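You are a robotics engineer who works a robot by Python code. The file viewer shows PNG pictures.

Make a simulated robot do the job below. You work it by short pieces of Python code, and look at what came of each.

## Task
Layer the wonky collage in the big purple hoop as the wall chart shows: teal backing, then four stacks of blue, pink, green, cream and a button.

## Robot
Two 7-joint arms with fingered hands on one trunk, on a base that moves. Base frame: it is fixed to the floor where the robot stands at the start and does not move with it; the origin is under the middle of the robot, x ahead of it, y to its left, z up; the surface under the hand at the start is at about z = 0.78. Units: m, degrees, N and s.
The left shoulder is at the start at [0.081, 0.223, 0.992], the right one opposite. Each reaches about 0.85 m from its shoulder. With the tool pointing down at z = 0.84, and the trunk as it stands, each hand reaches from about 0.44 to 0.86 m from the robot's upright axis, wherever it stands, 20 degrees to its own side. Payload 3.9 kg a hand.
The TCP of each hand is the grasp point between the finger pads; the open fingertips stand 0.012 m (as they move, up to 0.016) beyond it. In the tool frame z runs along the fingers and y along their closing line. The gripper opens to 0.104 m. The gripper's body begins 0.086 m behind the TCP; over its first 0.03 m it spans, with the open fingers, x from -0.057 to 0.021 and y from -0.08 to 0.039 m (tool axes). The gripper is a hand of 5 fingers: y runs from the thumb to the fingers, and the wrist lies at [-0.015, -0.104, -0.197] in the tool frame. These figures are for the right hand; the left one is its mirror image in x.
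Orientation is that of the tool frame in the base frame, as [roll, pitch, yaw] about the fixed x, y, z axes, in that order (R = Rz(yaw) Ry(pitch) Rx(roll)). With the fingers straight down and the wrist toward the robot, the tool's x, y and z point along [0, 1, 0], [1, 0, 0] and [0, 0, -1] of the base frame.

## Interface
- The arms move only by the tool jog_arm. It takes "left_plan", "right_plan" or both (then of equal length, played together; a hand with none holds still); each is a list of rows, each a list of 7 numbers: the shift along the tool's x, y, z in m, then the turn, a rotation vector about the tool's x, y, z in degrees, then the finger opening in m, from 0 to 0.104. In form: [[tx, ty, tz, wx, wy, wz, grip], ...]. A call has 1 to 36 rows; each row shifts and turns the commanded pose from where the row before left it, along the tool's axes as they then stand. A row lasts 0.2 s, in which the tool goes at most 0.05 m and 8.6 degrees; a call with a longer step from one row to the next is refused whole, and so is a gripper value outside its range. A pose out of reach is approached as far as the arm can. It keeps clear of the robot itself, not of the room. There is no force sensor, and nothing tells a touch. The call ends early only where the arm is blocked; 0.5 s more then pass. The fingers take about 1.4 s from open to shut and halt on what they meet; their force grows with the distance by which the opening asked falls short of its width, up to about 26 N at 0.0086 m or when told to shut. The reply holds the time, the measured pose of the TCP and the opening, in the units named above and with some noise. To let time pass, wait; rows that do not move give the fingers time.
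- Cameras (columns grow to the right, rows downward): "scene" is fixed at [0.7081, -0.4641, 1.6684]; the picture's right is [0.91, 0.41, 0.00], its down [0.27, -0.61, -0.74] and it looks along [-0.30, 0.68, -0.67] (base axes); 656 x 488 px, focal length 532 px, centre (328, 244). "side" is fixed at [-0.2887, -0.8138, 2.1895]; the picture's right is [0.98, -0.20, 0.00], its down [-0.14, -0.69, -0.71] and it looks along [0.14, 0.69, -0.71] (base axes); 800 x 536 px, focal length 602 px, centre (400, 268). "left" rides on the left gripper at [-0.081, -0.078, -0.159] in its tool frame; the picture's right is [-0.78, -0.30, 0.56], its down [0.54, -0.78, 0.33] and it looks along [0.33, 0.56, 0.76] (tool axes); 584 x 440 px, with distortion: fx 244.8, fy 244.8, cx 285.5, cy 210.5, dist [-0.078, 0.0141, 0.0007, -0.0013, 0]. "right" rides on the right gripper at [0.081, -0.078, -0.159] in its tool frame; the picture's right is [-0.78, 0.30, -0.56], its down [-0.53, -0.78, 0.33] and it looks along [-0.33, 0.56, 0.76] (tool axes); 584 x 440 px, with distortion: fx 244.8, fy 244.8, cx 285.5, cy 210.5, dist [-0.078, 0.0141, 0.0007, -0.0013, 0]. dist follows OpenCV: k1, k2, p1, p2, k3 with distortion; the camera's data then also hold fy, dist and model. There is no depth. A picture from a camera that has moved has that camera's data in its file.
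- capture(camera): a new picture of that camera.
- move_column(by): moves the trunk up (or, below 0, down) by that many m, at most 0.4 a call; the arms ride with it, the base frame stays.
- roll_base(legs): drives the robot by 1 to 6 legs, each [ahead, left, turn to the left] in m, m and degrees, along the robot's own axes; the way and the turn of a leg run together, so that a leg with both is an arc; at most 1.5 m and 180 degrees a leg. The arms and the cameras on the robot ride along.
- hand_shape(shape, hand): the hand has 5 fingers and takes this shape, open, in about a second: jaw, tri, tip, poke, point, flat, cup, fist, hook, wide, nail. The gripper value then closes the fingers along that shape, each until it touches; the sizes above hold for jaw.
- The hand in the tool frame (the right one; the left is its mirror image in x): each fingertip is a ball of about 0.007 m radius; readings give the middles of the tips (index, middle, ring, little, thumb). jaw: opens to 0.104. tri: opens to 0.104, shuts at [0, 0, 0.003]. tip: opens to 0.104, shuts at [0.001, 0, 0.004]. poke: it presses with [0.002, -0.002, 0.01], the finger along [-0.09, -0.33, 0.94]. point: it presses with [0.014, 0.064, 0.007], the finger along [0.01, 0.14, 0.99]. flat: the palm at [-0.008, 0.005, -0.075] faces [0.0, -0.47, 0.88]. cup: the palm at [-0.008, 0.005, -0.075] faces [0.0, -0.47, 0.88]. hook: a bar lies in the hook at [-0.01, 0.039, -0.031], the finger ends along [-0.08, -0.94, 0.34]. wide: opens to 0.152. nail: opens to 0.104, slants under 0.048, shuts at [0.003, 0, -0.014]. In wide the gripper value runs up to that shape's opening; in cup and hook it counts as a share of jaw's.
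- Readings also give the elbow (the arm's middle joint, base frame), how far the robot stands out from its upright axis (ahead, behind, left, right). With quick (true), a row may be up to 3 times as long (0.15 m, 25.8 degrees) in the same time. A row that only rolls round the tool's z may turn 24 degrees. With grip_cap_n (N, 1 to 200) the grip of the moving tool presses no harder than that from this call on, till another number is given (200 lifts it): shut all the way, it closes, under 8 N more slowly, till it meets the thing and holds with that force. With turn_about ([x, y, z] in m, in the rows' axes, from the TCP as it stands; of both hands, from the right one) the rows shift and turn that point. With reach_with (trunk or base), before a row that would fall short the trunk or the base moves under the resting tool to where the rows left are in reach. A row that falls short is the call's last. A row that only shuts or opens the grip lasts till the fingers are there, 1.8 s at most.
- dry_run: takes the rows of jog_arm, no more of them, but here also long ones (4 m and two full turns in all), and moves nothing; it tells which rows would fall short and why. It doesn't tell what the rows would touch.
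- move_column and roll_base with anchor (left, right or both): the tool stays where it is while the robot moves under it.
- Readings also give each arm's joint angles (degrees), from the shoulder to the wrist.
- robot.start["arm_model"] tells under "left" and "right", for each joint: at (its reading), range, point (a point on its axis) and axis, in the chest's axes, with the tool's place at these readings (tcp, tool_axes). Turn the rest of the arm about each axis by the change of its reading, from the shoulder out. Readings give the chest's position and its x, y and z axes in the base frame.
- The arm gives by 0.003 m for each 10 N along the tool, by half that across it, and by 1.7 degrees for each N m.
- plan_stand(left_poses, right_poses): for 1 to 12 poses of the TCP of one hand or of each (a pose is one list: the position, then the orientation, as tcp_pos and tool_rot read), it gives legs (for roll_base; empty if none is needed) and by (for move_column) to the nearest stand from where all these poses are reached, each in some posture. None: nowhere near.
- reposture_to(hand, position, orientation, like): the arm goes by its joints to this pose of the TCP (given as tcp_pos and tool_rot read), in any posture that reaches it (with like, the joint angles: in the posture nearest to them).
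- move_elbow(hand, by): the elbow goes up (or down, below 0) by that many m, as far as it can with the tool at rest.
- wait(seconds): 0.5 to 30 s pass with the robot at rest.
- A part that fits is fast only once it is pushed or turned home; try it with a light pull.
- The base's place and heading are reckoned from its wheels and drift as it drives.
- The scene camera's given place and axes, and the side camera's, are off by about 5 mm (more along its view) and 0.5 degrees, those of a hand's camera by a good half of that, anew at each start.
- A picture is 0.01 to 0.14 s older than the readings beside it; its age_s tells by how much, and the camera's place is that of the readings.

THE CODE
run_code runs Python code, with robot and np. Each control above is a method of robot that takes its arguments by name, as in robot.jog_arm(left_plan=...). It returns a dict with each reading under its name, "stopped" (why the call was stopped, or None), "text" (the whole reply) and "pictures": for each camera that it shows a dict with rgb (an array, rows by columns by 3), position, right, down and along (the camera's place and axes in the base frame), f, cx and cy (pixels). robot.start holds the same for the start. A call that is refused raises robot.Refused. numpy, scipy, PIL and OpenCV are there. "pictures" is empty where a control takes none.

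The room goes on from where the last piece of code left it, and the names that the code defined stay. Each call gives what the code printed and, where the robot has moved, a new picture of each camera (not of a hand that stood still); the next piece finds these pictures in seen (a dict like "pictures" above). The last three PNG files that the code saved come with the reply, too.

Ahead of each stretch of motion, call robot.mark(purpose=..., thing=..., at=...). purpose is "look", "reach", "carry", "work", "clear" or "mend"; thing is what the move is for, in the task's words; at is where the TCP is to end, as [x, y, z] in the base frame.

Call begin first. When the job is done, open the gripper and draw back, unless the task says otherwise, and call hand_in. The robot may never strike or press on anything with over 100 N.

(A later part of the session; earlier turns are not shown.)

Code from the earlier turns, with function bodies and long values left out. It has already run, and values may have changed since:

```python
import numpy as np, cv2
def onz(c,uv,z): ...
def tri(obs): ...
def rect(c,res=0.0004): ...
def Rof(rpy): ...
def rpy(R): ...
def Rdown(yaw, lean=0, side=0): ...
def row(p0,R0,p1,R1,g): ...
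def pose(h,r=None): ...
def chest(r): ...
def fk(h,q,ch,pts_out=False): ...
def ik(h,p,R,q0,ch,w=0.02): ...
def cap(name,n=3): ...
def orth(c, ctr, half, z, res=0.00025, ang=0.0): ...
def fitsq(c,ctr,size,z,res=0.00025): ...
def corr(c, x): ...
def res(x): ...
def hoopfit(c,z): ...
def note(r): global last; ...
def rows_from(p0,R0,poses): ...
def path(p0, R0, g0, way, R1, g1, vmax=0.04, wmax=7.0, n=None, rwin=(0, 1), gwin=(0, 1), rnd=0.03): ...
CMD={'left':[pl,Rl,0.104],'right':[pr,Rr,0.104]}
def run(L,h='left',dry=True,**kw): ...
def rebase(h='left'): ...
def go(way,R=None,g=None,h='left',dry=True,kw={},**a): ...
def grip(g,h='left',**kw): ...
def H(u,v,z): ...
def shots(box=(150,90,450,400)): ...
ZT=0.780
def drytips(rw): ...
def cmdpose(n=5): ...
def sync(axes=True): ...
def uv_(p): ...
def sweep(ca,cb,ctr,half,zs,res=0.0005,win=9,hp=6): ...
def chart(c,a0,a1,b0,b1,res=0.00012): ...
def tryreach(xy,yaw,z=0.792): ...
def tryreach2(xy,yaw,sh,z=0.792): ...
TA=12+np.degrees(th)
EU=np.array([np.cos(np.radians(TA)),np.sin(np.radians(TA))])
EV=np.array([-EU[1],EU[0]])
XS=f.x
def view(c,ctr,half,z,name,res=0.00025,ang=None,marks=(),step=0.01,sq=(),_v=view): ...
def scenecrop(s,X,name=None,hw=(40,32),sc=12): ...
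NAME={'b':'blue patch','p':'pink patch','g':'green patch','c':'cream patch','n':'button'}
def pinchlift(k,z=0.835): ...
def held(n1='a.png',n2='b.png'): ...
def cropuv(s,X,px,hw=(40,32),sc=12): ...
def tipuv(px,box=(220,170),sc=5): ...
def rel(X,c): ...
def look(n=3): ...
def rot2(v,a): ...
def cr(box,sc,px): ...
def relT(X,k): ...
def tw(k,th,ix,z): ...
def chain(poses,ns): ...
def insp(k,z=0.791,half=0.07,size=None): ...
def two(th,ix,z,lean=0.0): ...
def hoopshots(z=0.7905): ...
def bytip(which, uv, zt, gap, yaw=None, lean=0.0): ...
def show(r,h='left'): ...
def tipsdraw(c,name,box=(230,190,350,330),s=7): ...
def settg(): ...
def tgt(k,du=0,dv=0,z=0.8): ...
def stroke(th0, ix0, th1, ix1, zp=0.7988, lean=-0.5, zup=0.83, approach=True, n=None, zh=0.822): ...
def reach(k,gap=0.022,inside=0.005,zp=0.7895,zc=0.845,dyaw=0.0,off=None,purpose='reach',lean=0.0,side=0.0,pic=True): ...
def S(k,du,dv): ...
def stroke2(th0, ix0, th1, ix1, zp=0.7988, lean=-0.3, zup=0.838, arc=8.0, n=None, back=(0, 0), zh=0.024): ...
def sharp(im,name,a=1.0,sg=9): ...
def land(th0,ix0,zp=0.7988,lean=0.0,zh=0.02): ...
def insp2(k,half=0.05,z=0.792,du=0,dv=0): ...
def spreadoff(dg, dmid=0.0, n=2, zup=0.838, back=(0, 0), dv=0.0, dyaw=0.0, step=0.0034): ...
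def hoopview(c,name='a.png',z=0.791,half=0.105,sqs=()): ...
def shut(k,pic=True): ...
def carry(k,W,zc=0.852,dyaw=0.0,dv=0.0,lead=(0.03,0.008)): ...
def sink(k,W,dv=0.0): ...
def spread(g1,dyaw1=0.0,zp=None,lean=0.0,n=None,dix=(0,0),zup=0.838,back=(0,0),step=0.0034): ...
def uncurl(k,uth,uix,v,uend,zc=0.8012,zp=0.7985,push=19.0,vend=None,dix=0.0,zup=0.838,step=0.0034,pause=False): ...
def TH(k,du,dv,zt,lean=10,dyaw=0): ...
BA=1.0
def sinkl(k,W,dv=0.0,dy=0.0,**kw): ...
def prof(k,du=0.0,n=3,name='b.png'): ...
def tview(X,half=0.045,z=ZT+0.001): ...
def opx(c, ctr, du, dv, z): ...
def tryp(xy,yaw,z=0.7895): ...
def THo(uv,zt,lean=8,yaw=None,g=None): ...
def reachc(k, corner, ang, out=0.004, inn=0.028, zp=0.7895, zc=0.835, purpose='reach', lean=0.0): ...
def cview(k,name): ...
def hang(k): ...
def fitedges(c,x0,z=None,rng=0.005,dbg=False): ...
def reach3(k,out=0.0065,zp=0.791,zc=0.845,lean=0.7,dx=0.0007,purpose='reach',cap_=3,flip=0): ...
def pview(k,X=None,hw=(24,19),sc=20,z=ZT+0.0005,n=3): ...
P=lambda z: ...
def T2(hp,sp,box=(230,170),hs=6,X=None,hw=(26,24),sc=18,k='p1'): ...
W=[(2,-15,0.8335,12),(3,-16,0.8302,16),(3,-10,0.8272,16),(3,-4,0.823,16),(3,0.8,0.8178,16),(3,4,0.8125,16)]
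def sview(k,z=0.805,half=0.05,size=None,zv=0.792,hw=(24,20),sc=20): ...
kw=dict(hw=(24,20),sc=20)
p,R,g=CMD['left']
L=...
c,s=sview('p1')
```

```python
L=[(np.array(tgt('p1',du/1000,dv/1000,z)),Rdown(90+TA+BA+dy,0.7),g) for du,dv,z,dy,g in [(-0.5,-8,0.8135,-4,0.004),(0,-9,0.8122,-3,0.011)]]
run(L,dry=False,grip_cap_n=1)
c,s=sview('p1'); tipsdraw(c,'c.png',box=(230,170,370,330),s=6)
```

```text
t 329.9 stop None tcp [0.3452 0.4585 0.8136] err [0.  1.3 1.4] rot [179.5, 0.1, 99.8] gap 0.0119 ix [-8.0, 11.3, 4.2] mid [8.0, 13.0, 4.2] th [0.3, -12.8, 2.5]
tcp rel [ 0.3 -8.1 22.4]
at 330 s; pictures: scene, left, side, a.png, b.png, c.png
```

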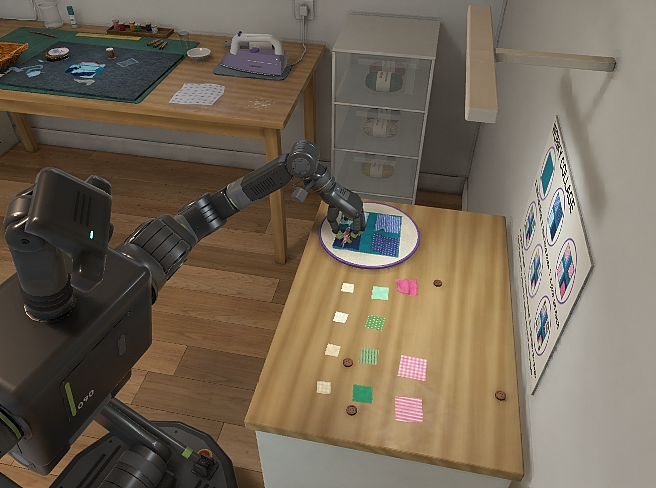

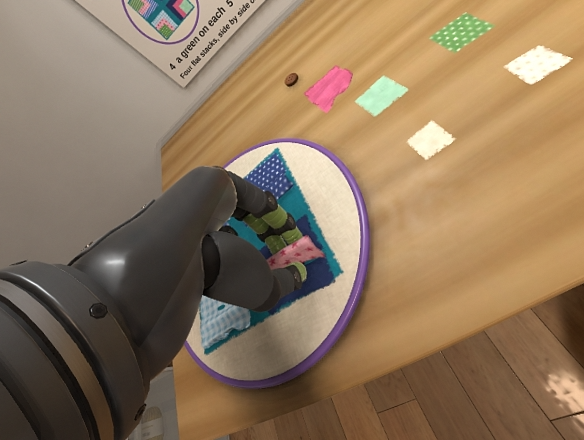

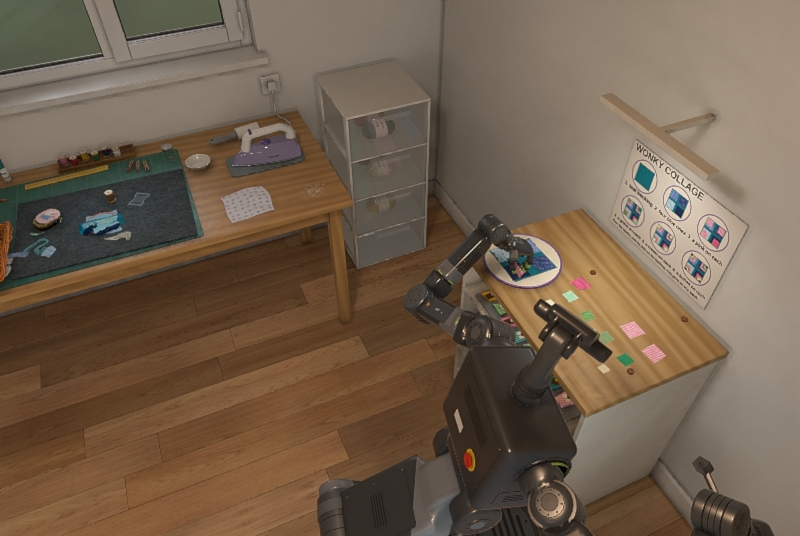

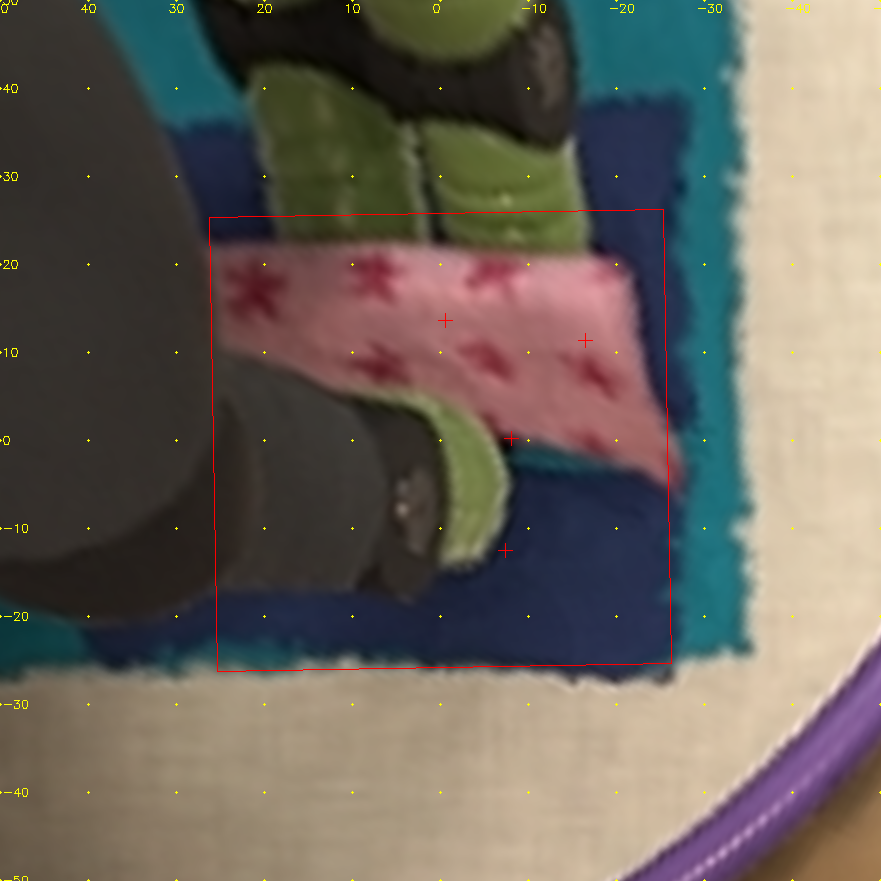

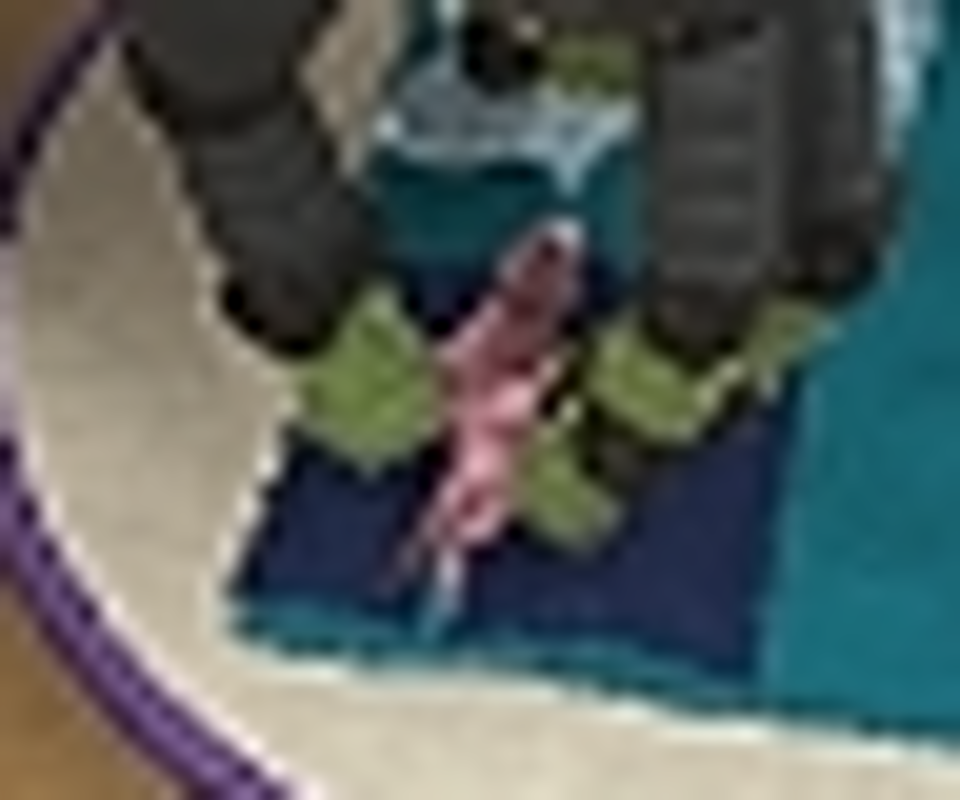

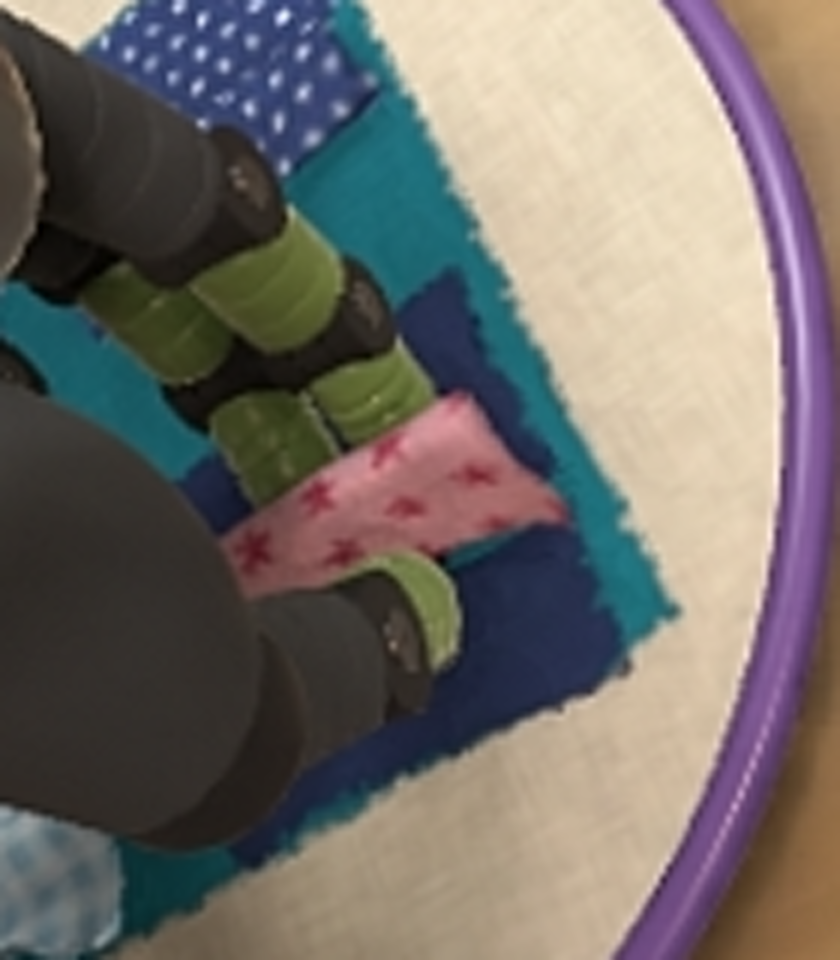

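```python
p,R,g=CMD['left']
robot.mark(purpose='mend',thing=NAME['p'],at=[float(v) for v in tgt('p1',0,-0.007,0.833)])
run([(p,R,0.004)],dry=False,grip_cap_n=2)
r=note(robot.wait(seconds=0.8)); show(r)
c,s=sview('p1'); tipsdraw(c,'c.png',box=(230,170,370,330),s=6)
```

```text
t 331.1 stop None tcp [0.3452 0.4585 0.8137] err [0.  1.3 1.5] rot [179.5, 0.1, 99.8] gap 0.0065 ix [-7.8, 7.2, 2.5] mid [8.0, 9.1, 3.9] th [-0.2, -10.5, 1.8]
t 332.0 stop None tcp [0.3452 0.4585 0.8137] err [0.  1.3 1.5] rot [179.5, 0.1, 99.8] gap 0.0051 ix [-7.8, 7.2, 2.5] mid [8.0, 9.1, 3.9] th [-0.1, -9.3, 1.7]
tcp rel [ 0.3 -8.  22.5]
at 332 s; pictures: scene, left, side, a.png, b.png, c.png
```

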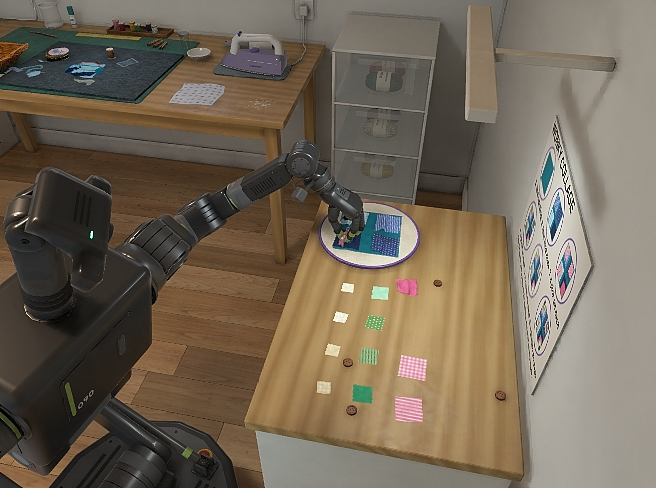

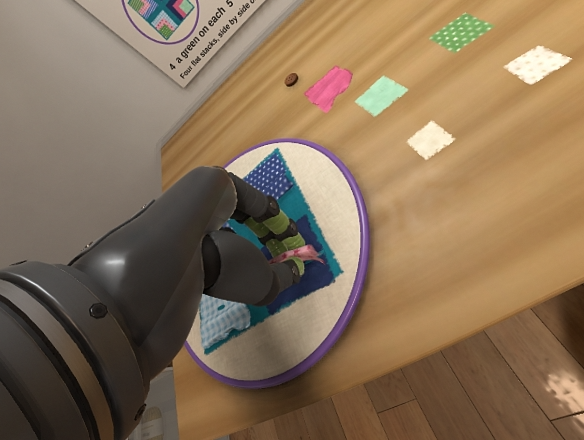

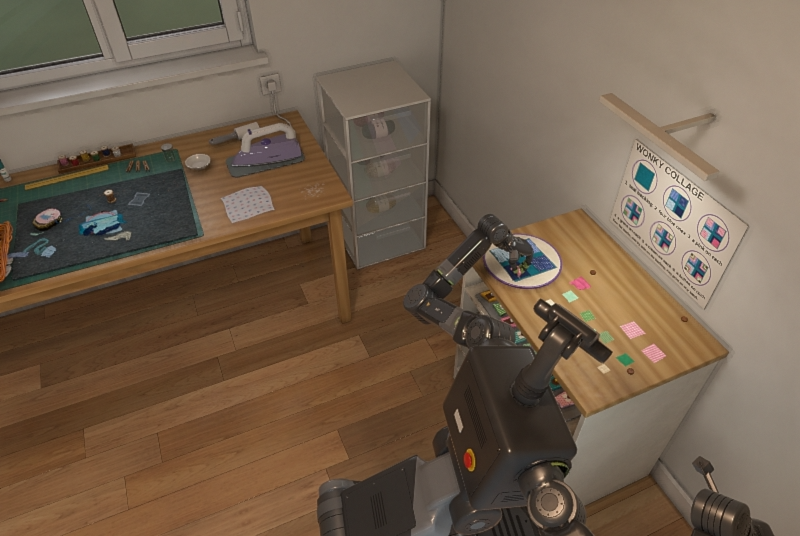

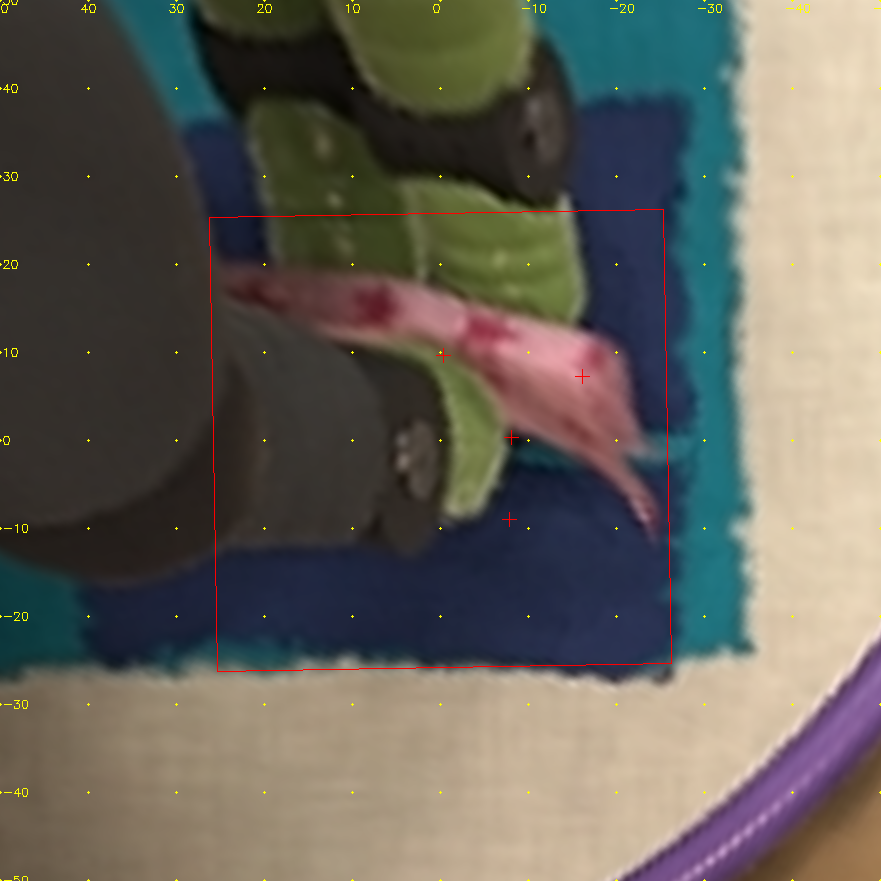

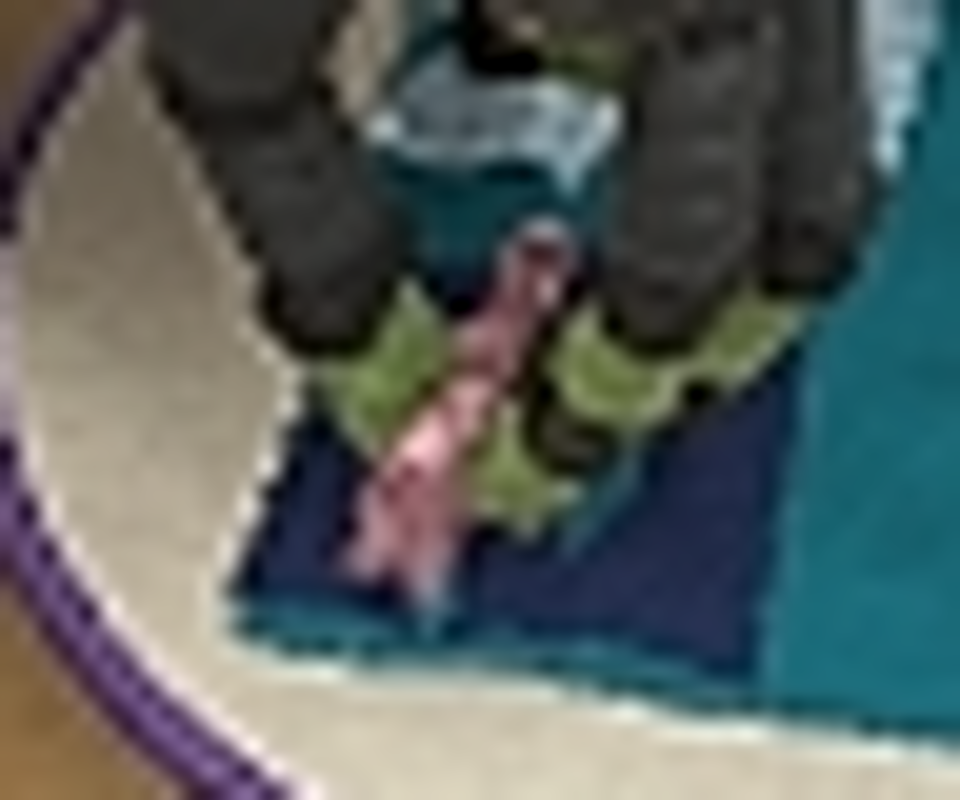

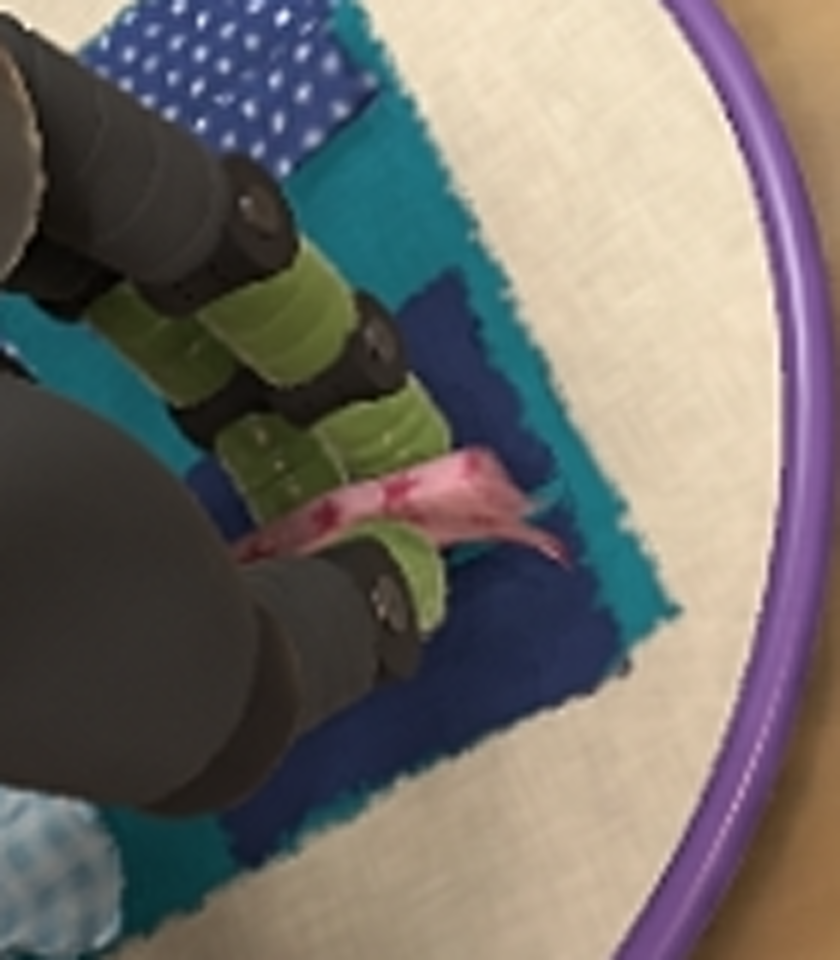

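```python
p,R,g=CMD['left']
R1=Rdown(90+TA+BA+2,0.7)
run([(p+[0,0,0.004],R,g),(p+[0,0,0.012],R,g),(np.array(tgt('p1',0.001,-0.0075,0.833)),R1,g)],dry=False)
c,s=sview('p1',z=0.813); tipsdraw(c,'c.png',box=(230,170,370,330),s=6)
```

```text
t 333.1 stop None tcp [0.345  0.459  0.8351] err [-0.8  0.1  2.1] rot [179.4, 0.1, 104.6] gap 0.0051 ix [-7.8, 7.2, 2.5] mid [8.0, 9.1, 3.9] th [-0.1, -9.3, 1.7]
tcp rel [ 0.9 -6.4 43.3]
at 333 s; pictures: scene, left, side, a.png, b.png, c.png
```

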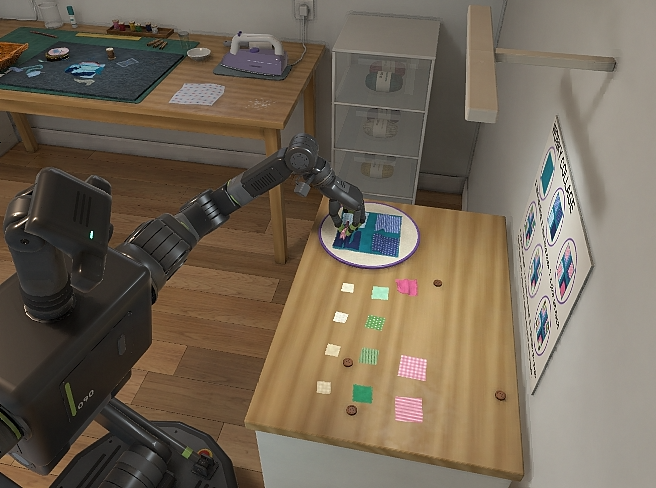

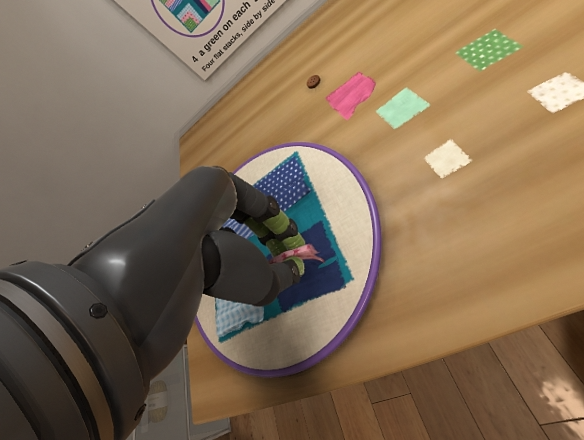

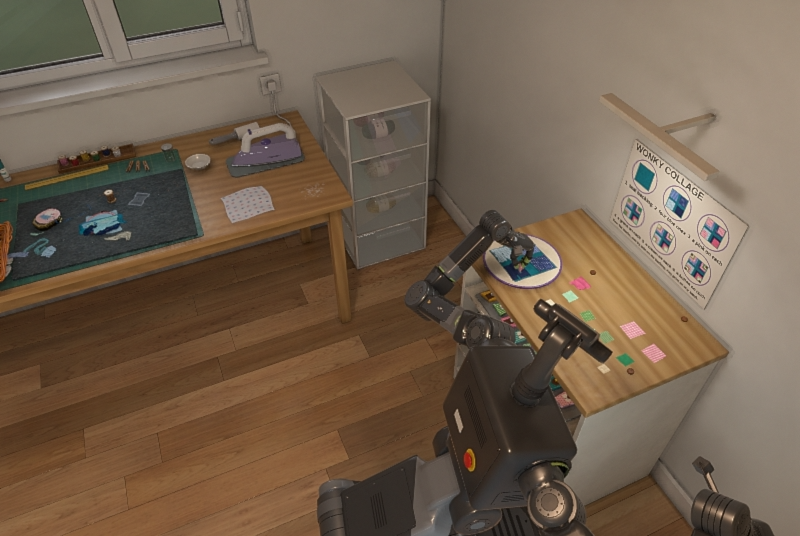

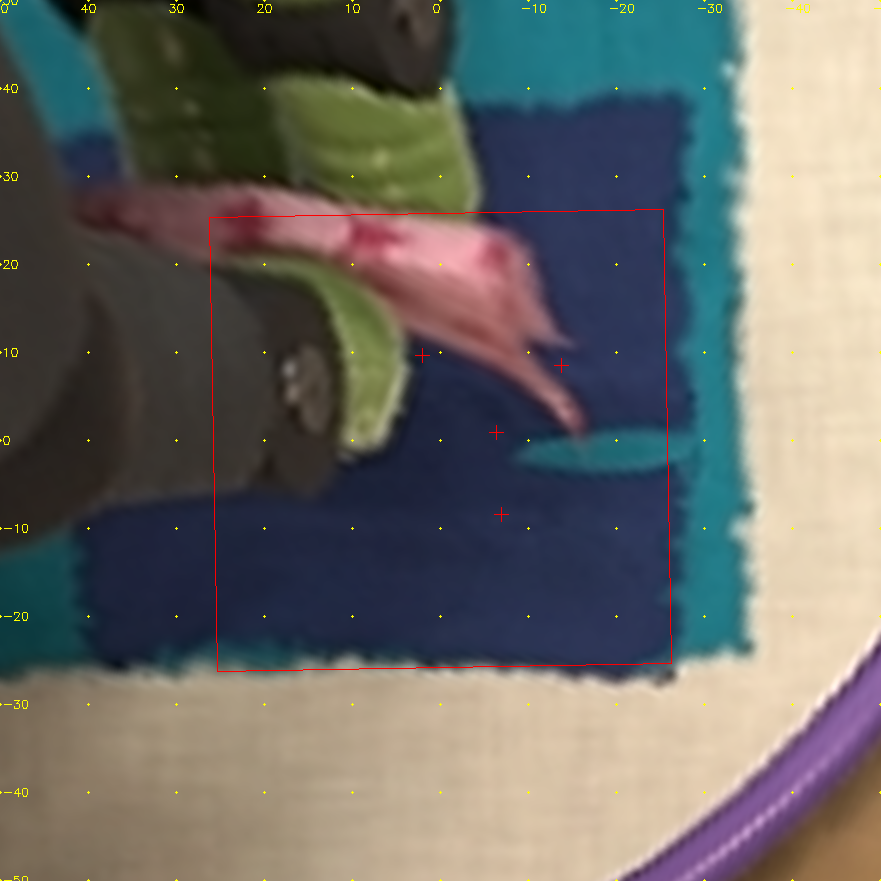

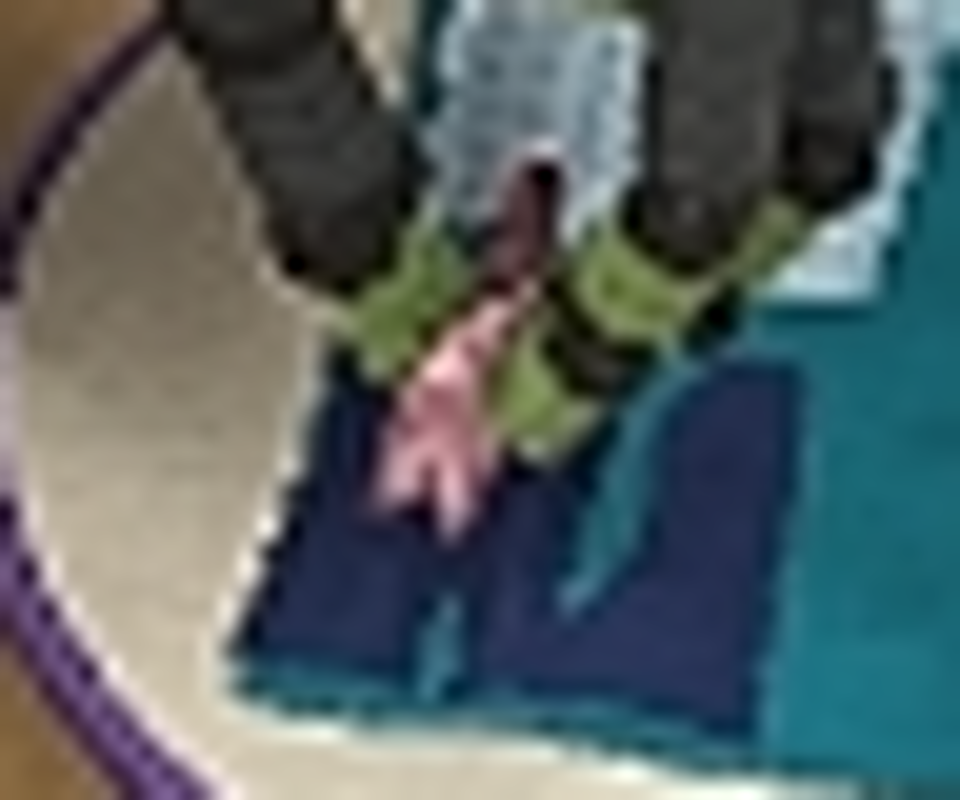

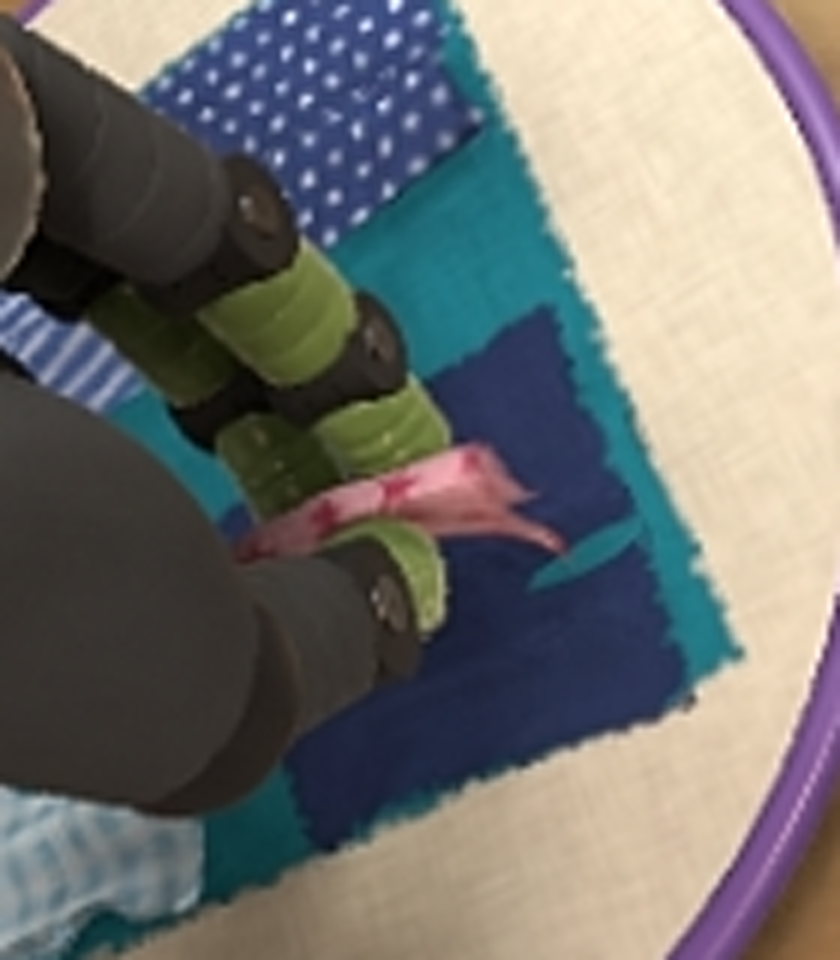

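```python
p,R,g=CMD['left']
robot.mark(purpose='clear',thing=NAME['p'],at=[float(v) for v in p])
run([(p,R,0.040)],dry=False)
c,s=sview('p1',z=0.805); tipsdraw(c,'c.png',box=(230,170,370,330),s=6)
```

```text
t 334.2 stop None tcp [0.345  0.4589 0.8349] err [-0.8 -0.   1.9] rot [179.3, 0.1, 104.5] gap 0.0393 ix [-9.5, 26.7, 2.9] mid [8.5, 26.8, 3.9] th [0.0, -28.4, 2.3]
tcp rel [ 0.9 -6.4 43.2]
at 334 s; pictures: scene, left, side, a.png, b.png, c.png
```

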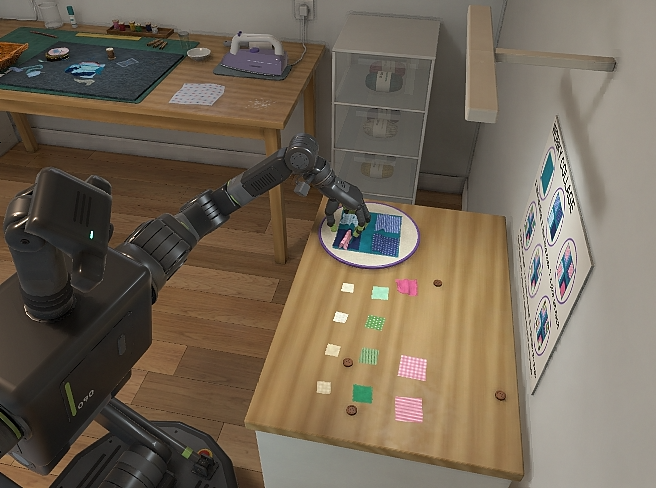

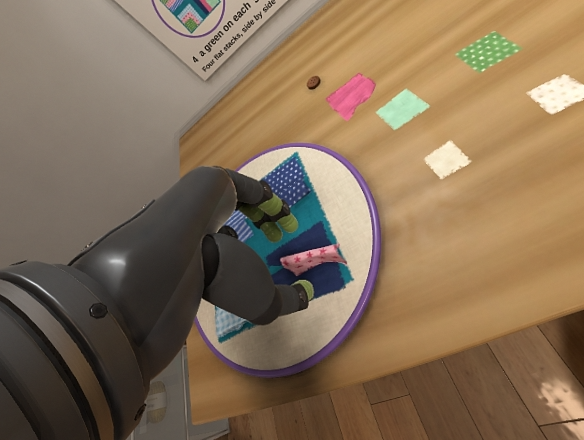

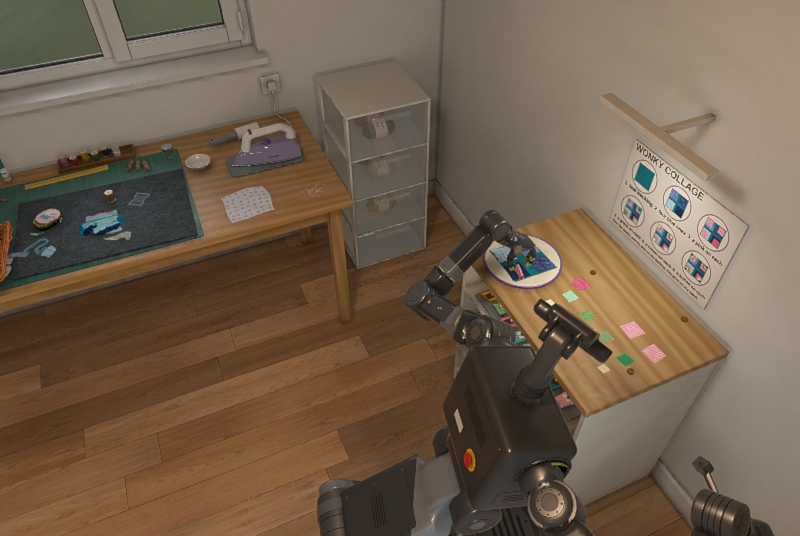

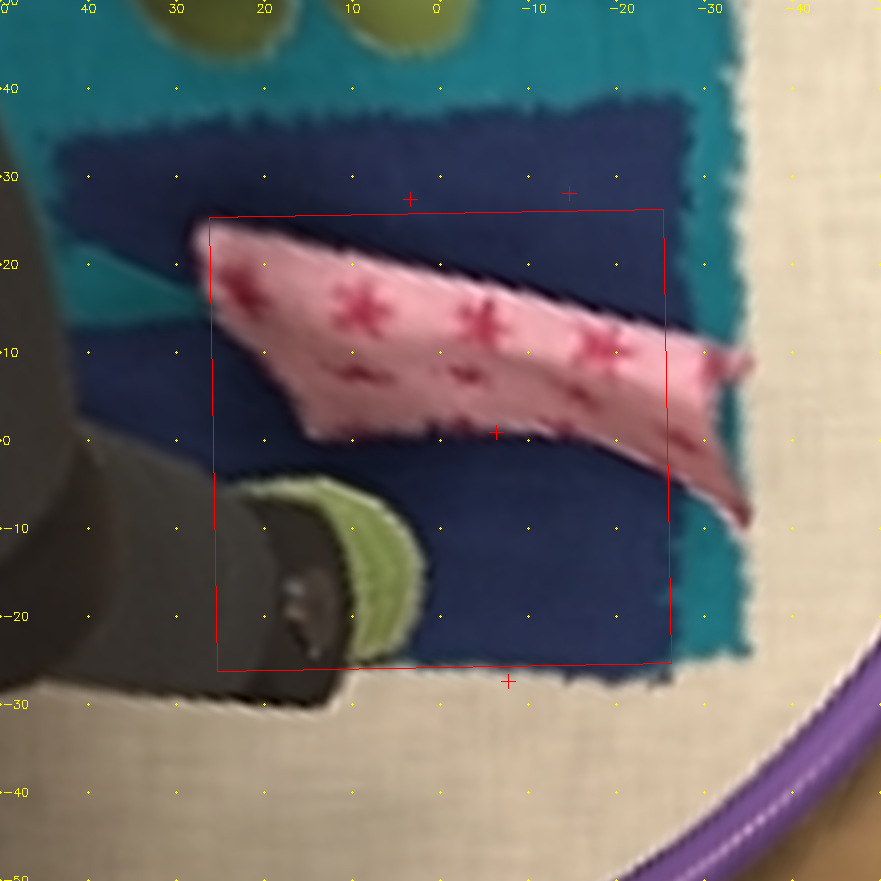

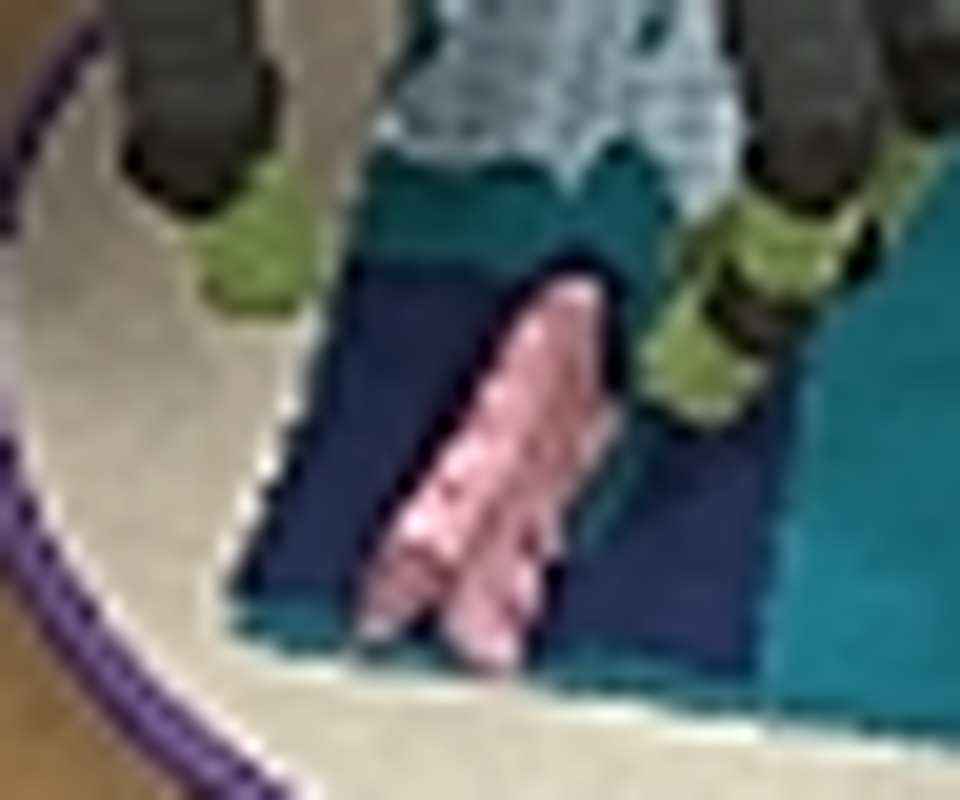

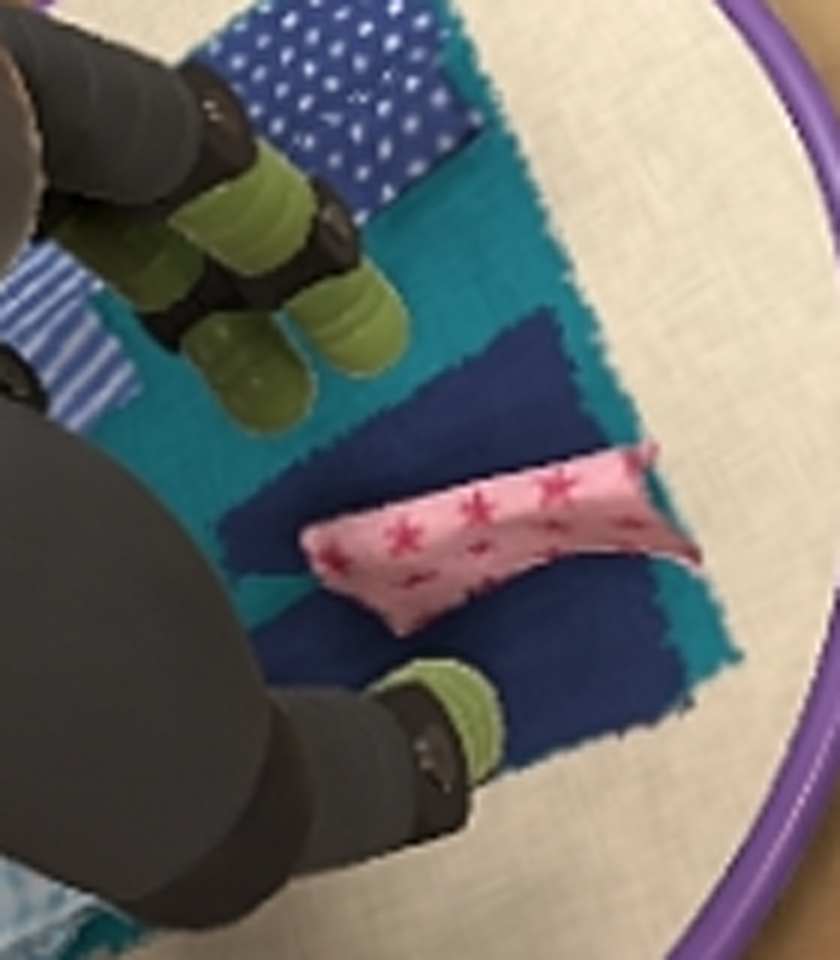

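```python
s=cap('scene',8); sc_=corr(s,XS)
ctr=np.array(H(0.07,-0.50,0))[:2]
view(sc_,ctr,(0.22,0.09),ZT,'a.png',res=0.0004,step=0.02)
def rt(poses):
    p0,R0,g=CMD['left']; d=robot.dry_run(left_plan=rows_from(p0,R0,poses)); t=d['text']
    return 'OK' if 'every row is in reach' in t else t[:330]
p0,R0,g=CMD['left']; up_=(np.r_[p0[:2],0.86],R0,0.03)
Y=TA
for nm,u,v in [('p',0.149,-0.55),('g',0.085,-0.55),('c',-0.016,-0.55)]:
    for v0 in (-0.2,):
        P=[up_,(np.array(H(u,v0,0.84)),Rdown(Y,5),0.03),(np.array(H(u,v0,0.795)),Rdown(Y,5),0.03),(np.array(H(u,v+0.03,0.795)),Rdown(Y,5),0.03),(np.array(H(u,v,0.782)),Rdown(Y,-50),0.03),(np.array(H(u,v+0.03,0.85)),Rdown(Y,-35),0.0)]
        print(nm,rt(P))
        for k in ('p1','p2','p3','p4'):
            for yy in (12.7,102.7):
                print('   ',k,yy,rt(P[:1]+P[3:]+[(tgt(k,0,0,0.85),Rdown(yy,-35),0.0),(tgt(k,0,0,0.805),Rdown(yy,-35),0.0)])[:200])
```

```text
p left hand would fall short: row 5, 6 (row 5: joint 1, 2 at its end (1 is at the shoulder); short by 0.019 m and 32.0 degrees; another posture of the arm reaches the last pose; with reach_with the robot looks for a place from which the rows are in reach)
left fingertips at the last pose, as now bent (base frame): [[0.633, 0.025, 
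    p1 12.7 OK
    p1 102.7 OK
    p2 12.7 OK
    p2 102.7 OK
    p3 12.7 OK
    p3 102.7 OK
    p4 12.7 OK
    p4 102.7 OK
g OK
    p1 12.7 OK
    p1 102.7 OK
    p2 12.7 OK
    p2 102.7 OK
    p3 12.7 OK
    p3 102.7 OK
    p4 12.7 OK
    p4 102.7 OK
c OK
    p1 12.7 OK
    p1 102.7 OK
    p2 12.7 OK
    p2 102.7 OK
    p3 12.7 OK
    p3 102.7 OK
    p4 12.7 OK
    p4 102.7 OK
at 334 s; pictures: scene, side, a.png
```

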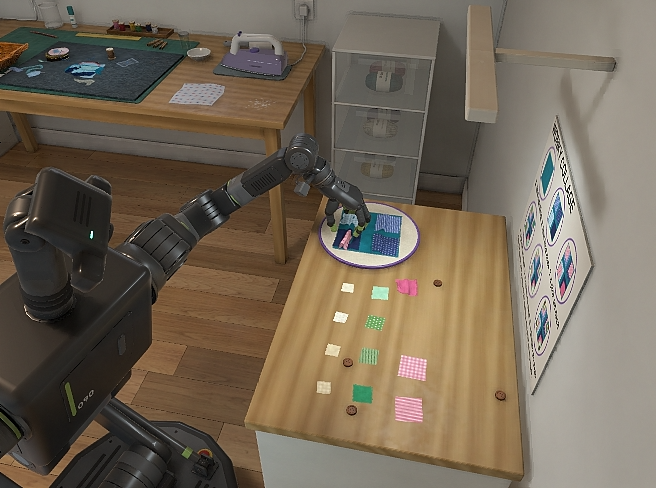

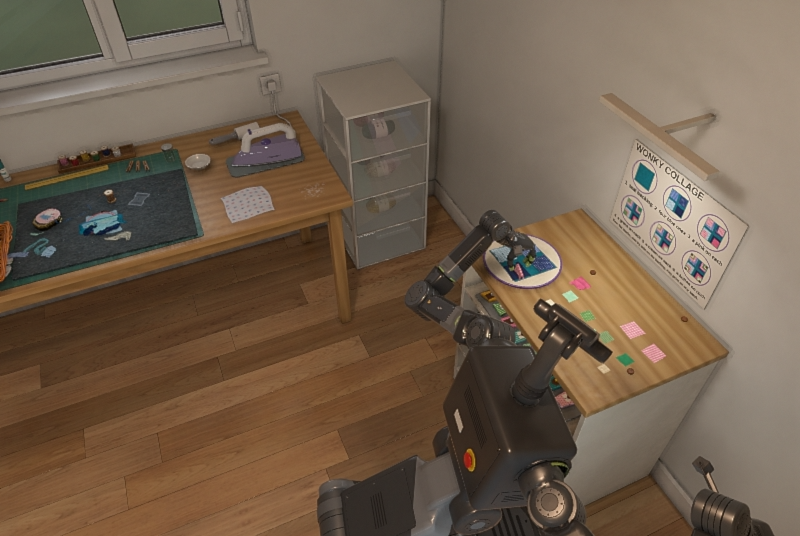

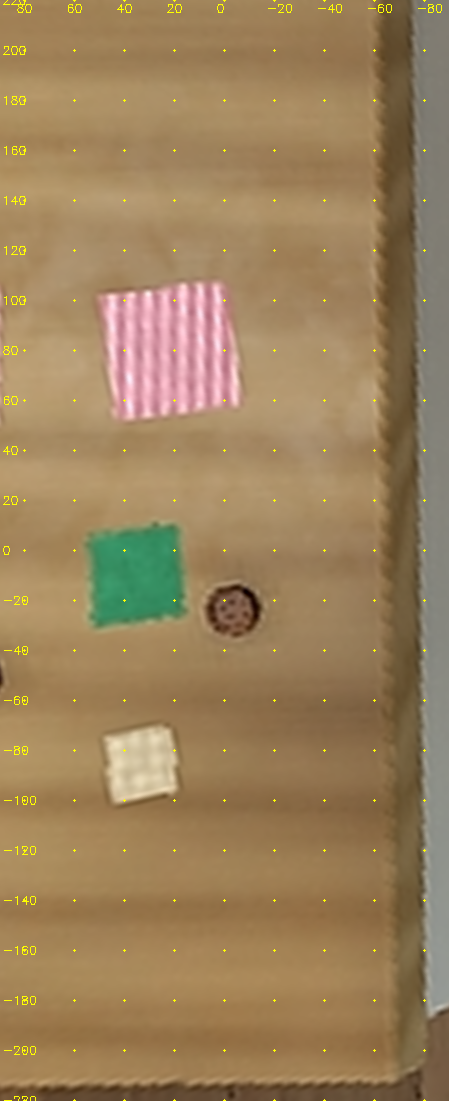

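```python
c=look(3); s=cap('scene',4); Xc=tgt('p1',0,0,0.805); kw=dict(hw=(24,20),sc=20)
print('crest left',T2((308,540),(580,285),**kw))
print('crest right',T2((635,460),(410,540),**kw))
print('near-right',T2((700,560),(370,638),**kw))
print('far-right',T2((658,445),(510,665),**kw))
print('star',T2((556,488),(452,490),**kw))
```

```text
crest left ('tool', array([16.9,  9.4, 16.4]), 'rel', array([ 9.7, 10.9, 26.9]), [array([0.3, 0.1]), array([ 0.1, -0.1])])
crest right ('tool', array([-32.3,  -4.6,  17.7]), 'rel', array([ -1.9, -38.9,  25.4]), [array([0.3, 0.2]), array([ 0.1, -0.1])])
near-right ('tool', array([-27.5, -11.6,  40.2]), 'rel', array([ -8.8, -34.5,   2.9]), [array([-1.5, -1. ]), array([-0.5,  0.3])])
far-right ('tool', array([-29.3,   6.3,  40.4]), 'rel', array([  9.2, -35.4,   2.9]), [array([-1.2, -0.7]), array([-0.4,  0.3])])
star ('tool', array([-20. ,  -1.3,  20. ]), 'rel', array([  0.8, -26.4,  23.2]), [array([0.2, 0.1]), array([ 0.1, -0. ])])
at 334 s; pictures: none, as the robot has not moved
```

```python
X=np.array(tgt('p1',0,0,0))+np.r_[0.0045*EU-0.0145*EV,0]; R1=Rdown(90+TA-13,0)
robot.mark(purpose='mend',thing=NAME['p'],at=[float(X[0]),float(X[1]),0.813])
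p,R,g=CMD['left']; P=lambda z: np.r_[X[:2],z]
L=chain([(0.4*p+0.6*P(0.828),Rdown(90+TA-5,0.3),0.030),(P(0.822),R1,0.022),(P(0.8125),R1,0.018),(P(0.8125),R1,0.005)],[1,1,1,1])
run(L,dry=False,grip_cap_n=2)
r=note(robot.wait(seconds=0.5)); show(r)
c,s=sview('p1',z=0.805); tipsdraw(c,'c.png',box=(230,170,370,330),s=6)
```

```text
t 336.1 stop None tcp [0.3486 0.4528 0.8113] err [-1.9  0.1 -1.2] rot [-180.0, 0.0, 88.6] gap 0.0069 ix [-8.3, 8.0, 2.9] mid [8.6, 11.2, 4.4] th [-1.6, -9.1, 1.6]
t 336.6 stop None tcp [0.3485 0.4528 0.8112] err [-2.   0.1 -1.3] rot [-180.0, 0.0, 88.6] gap 0.0066 ix [-8.3, 8.0, 2.9] mid [8.6, 11.2, 4.4] th [-1.5, -8.2, 2.6]
tcp rel [  2.4 -13.7  20.7]
at 337 s; pictures: scene, left, side, a.png, b.png, c.png
```

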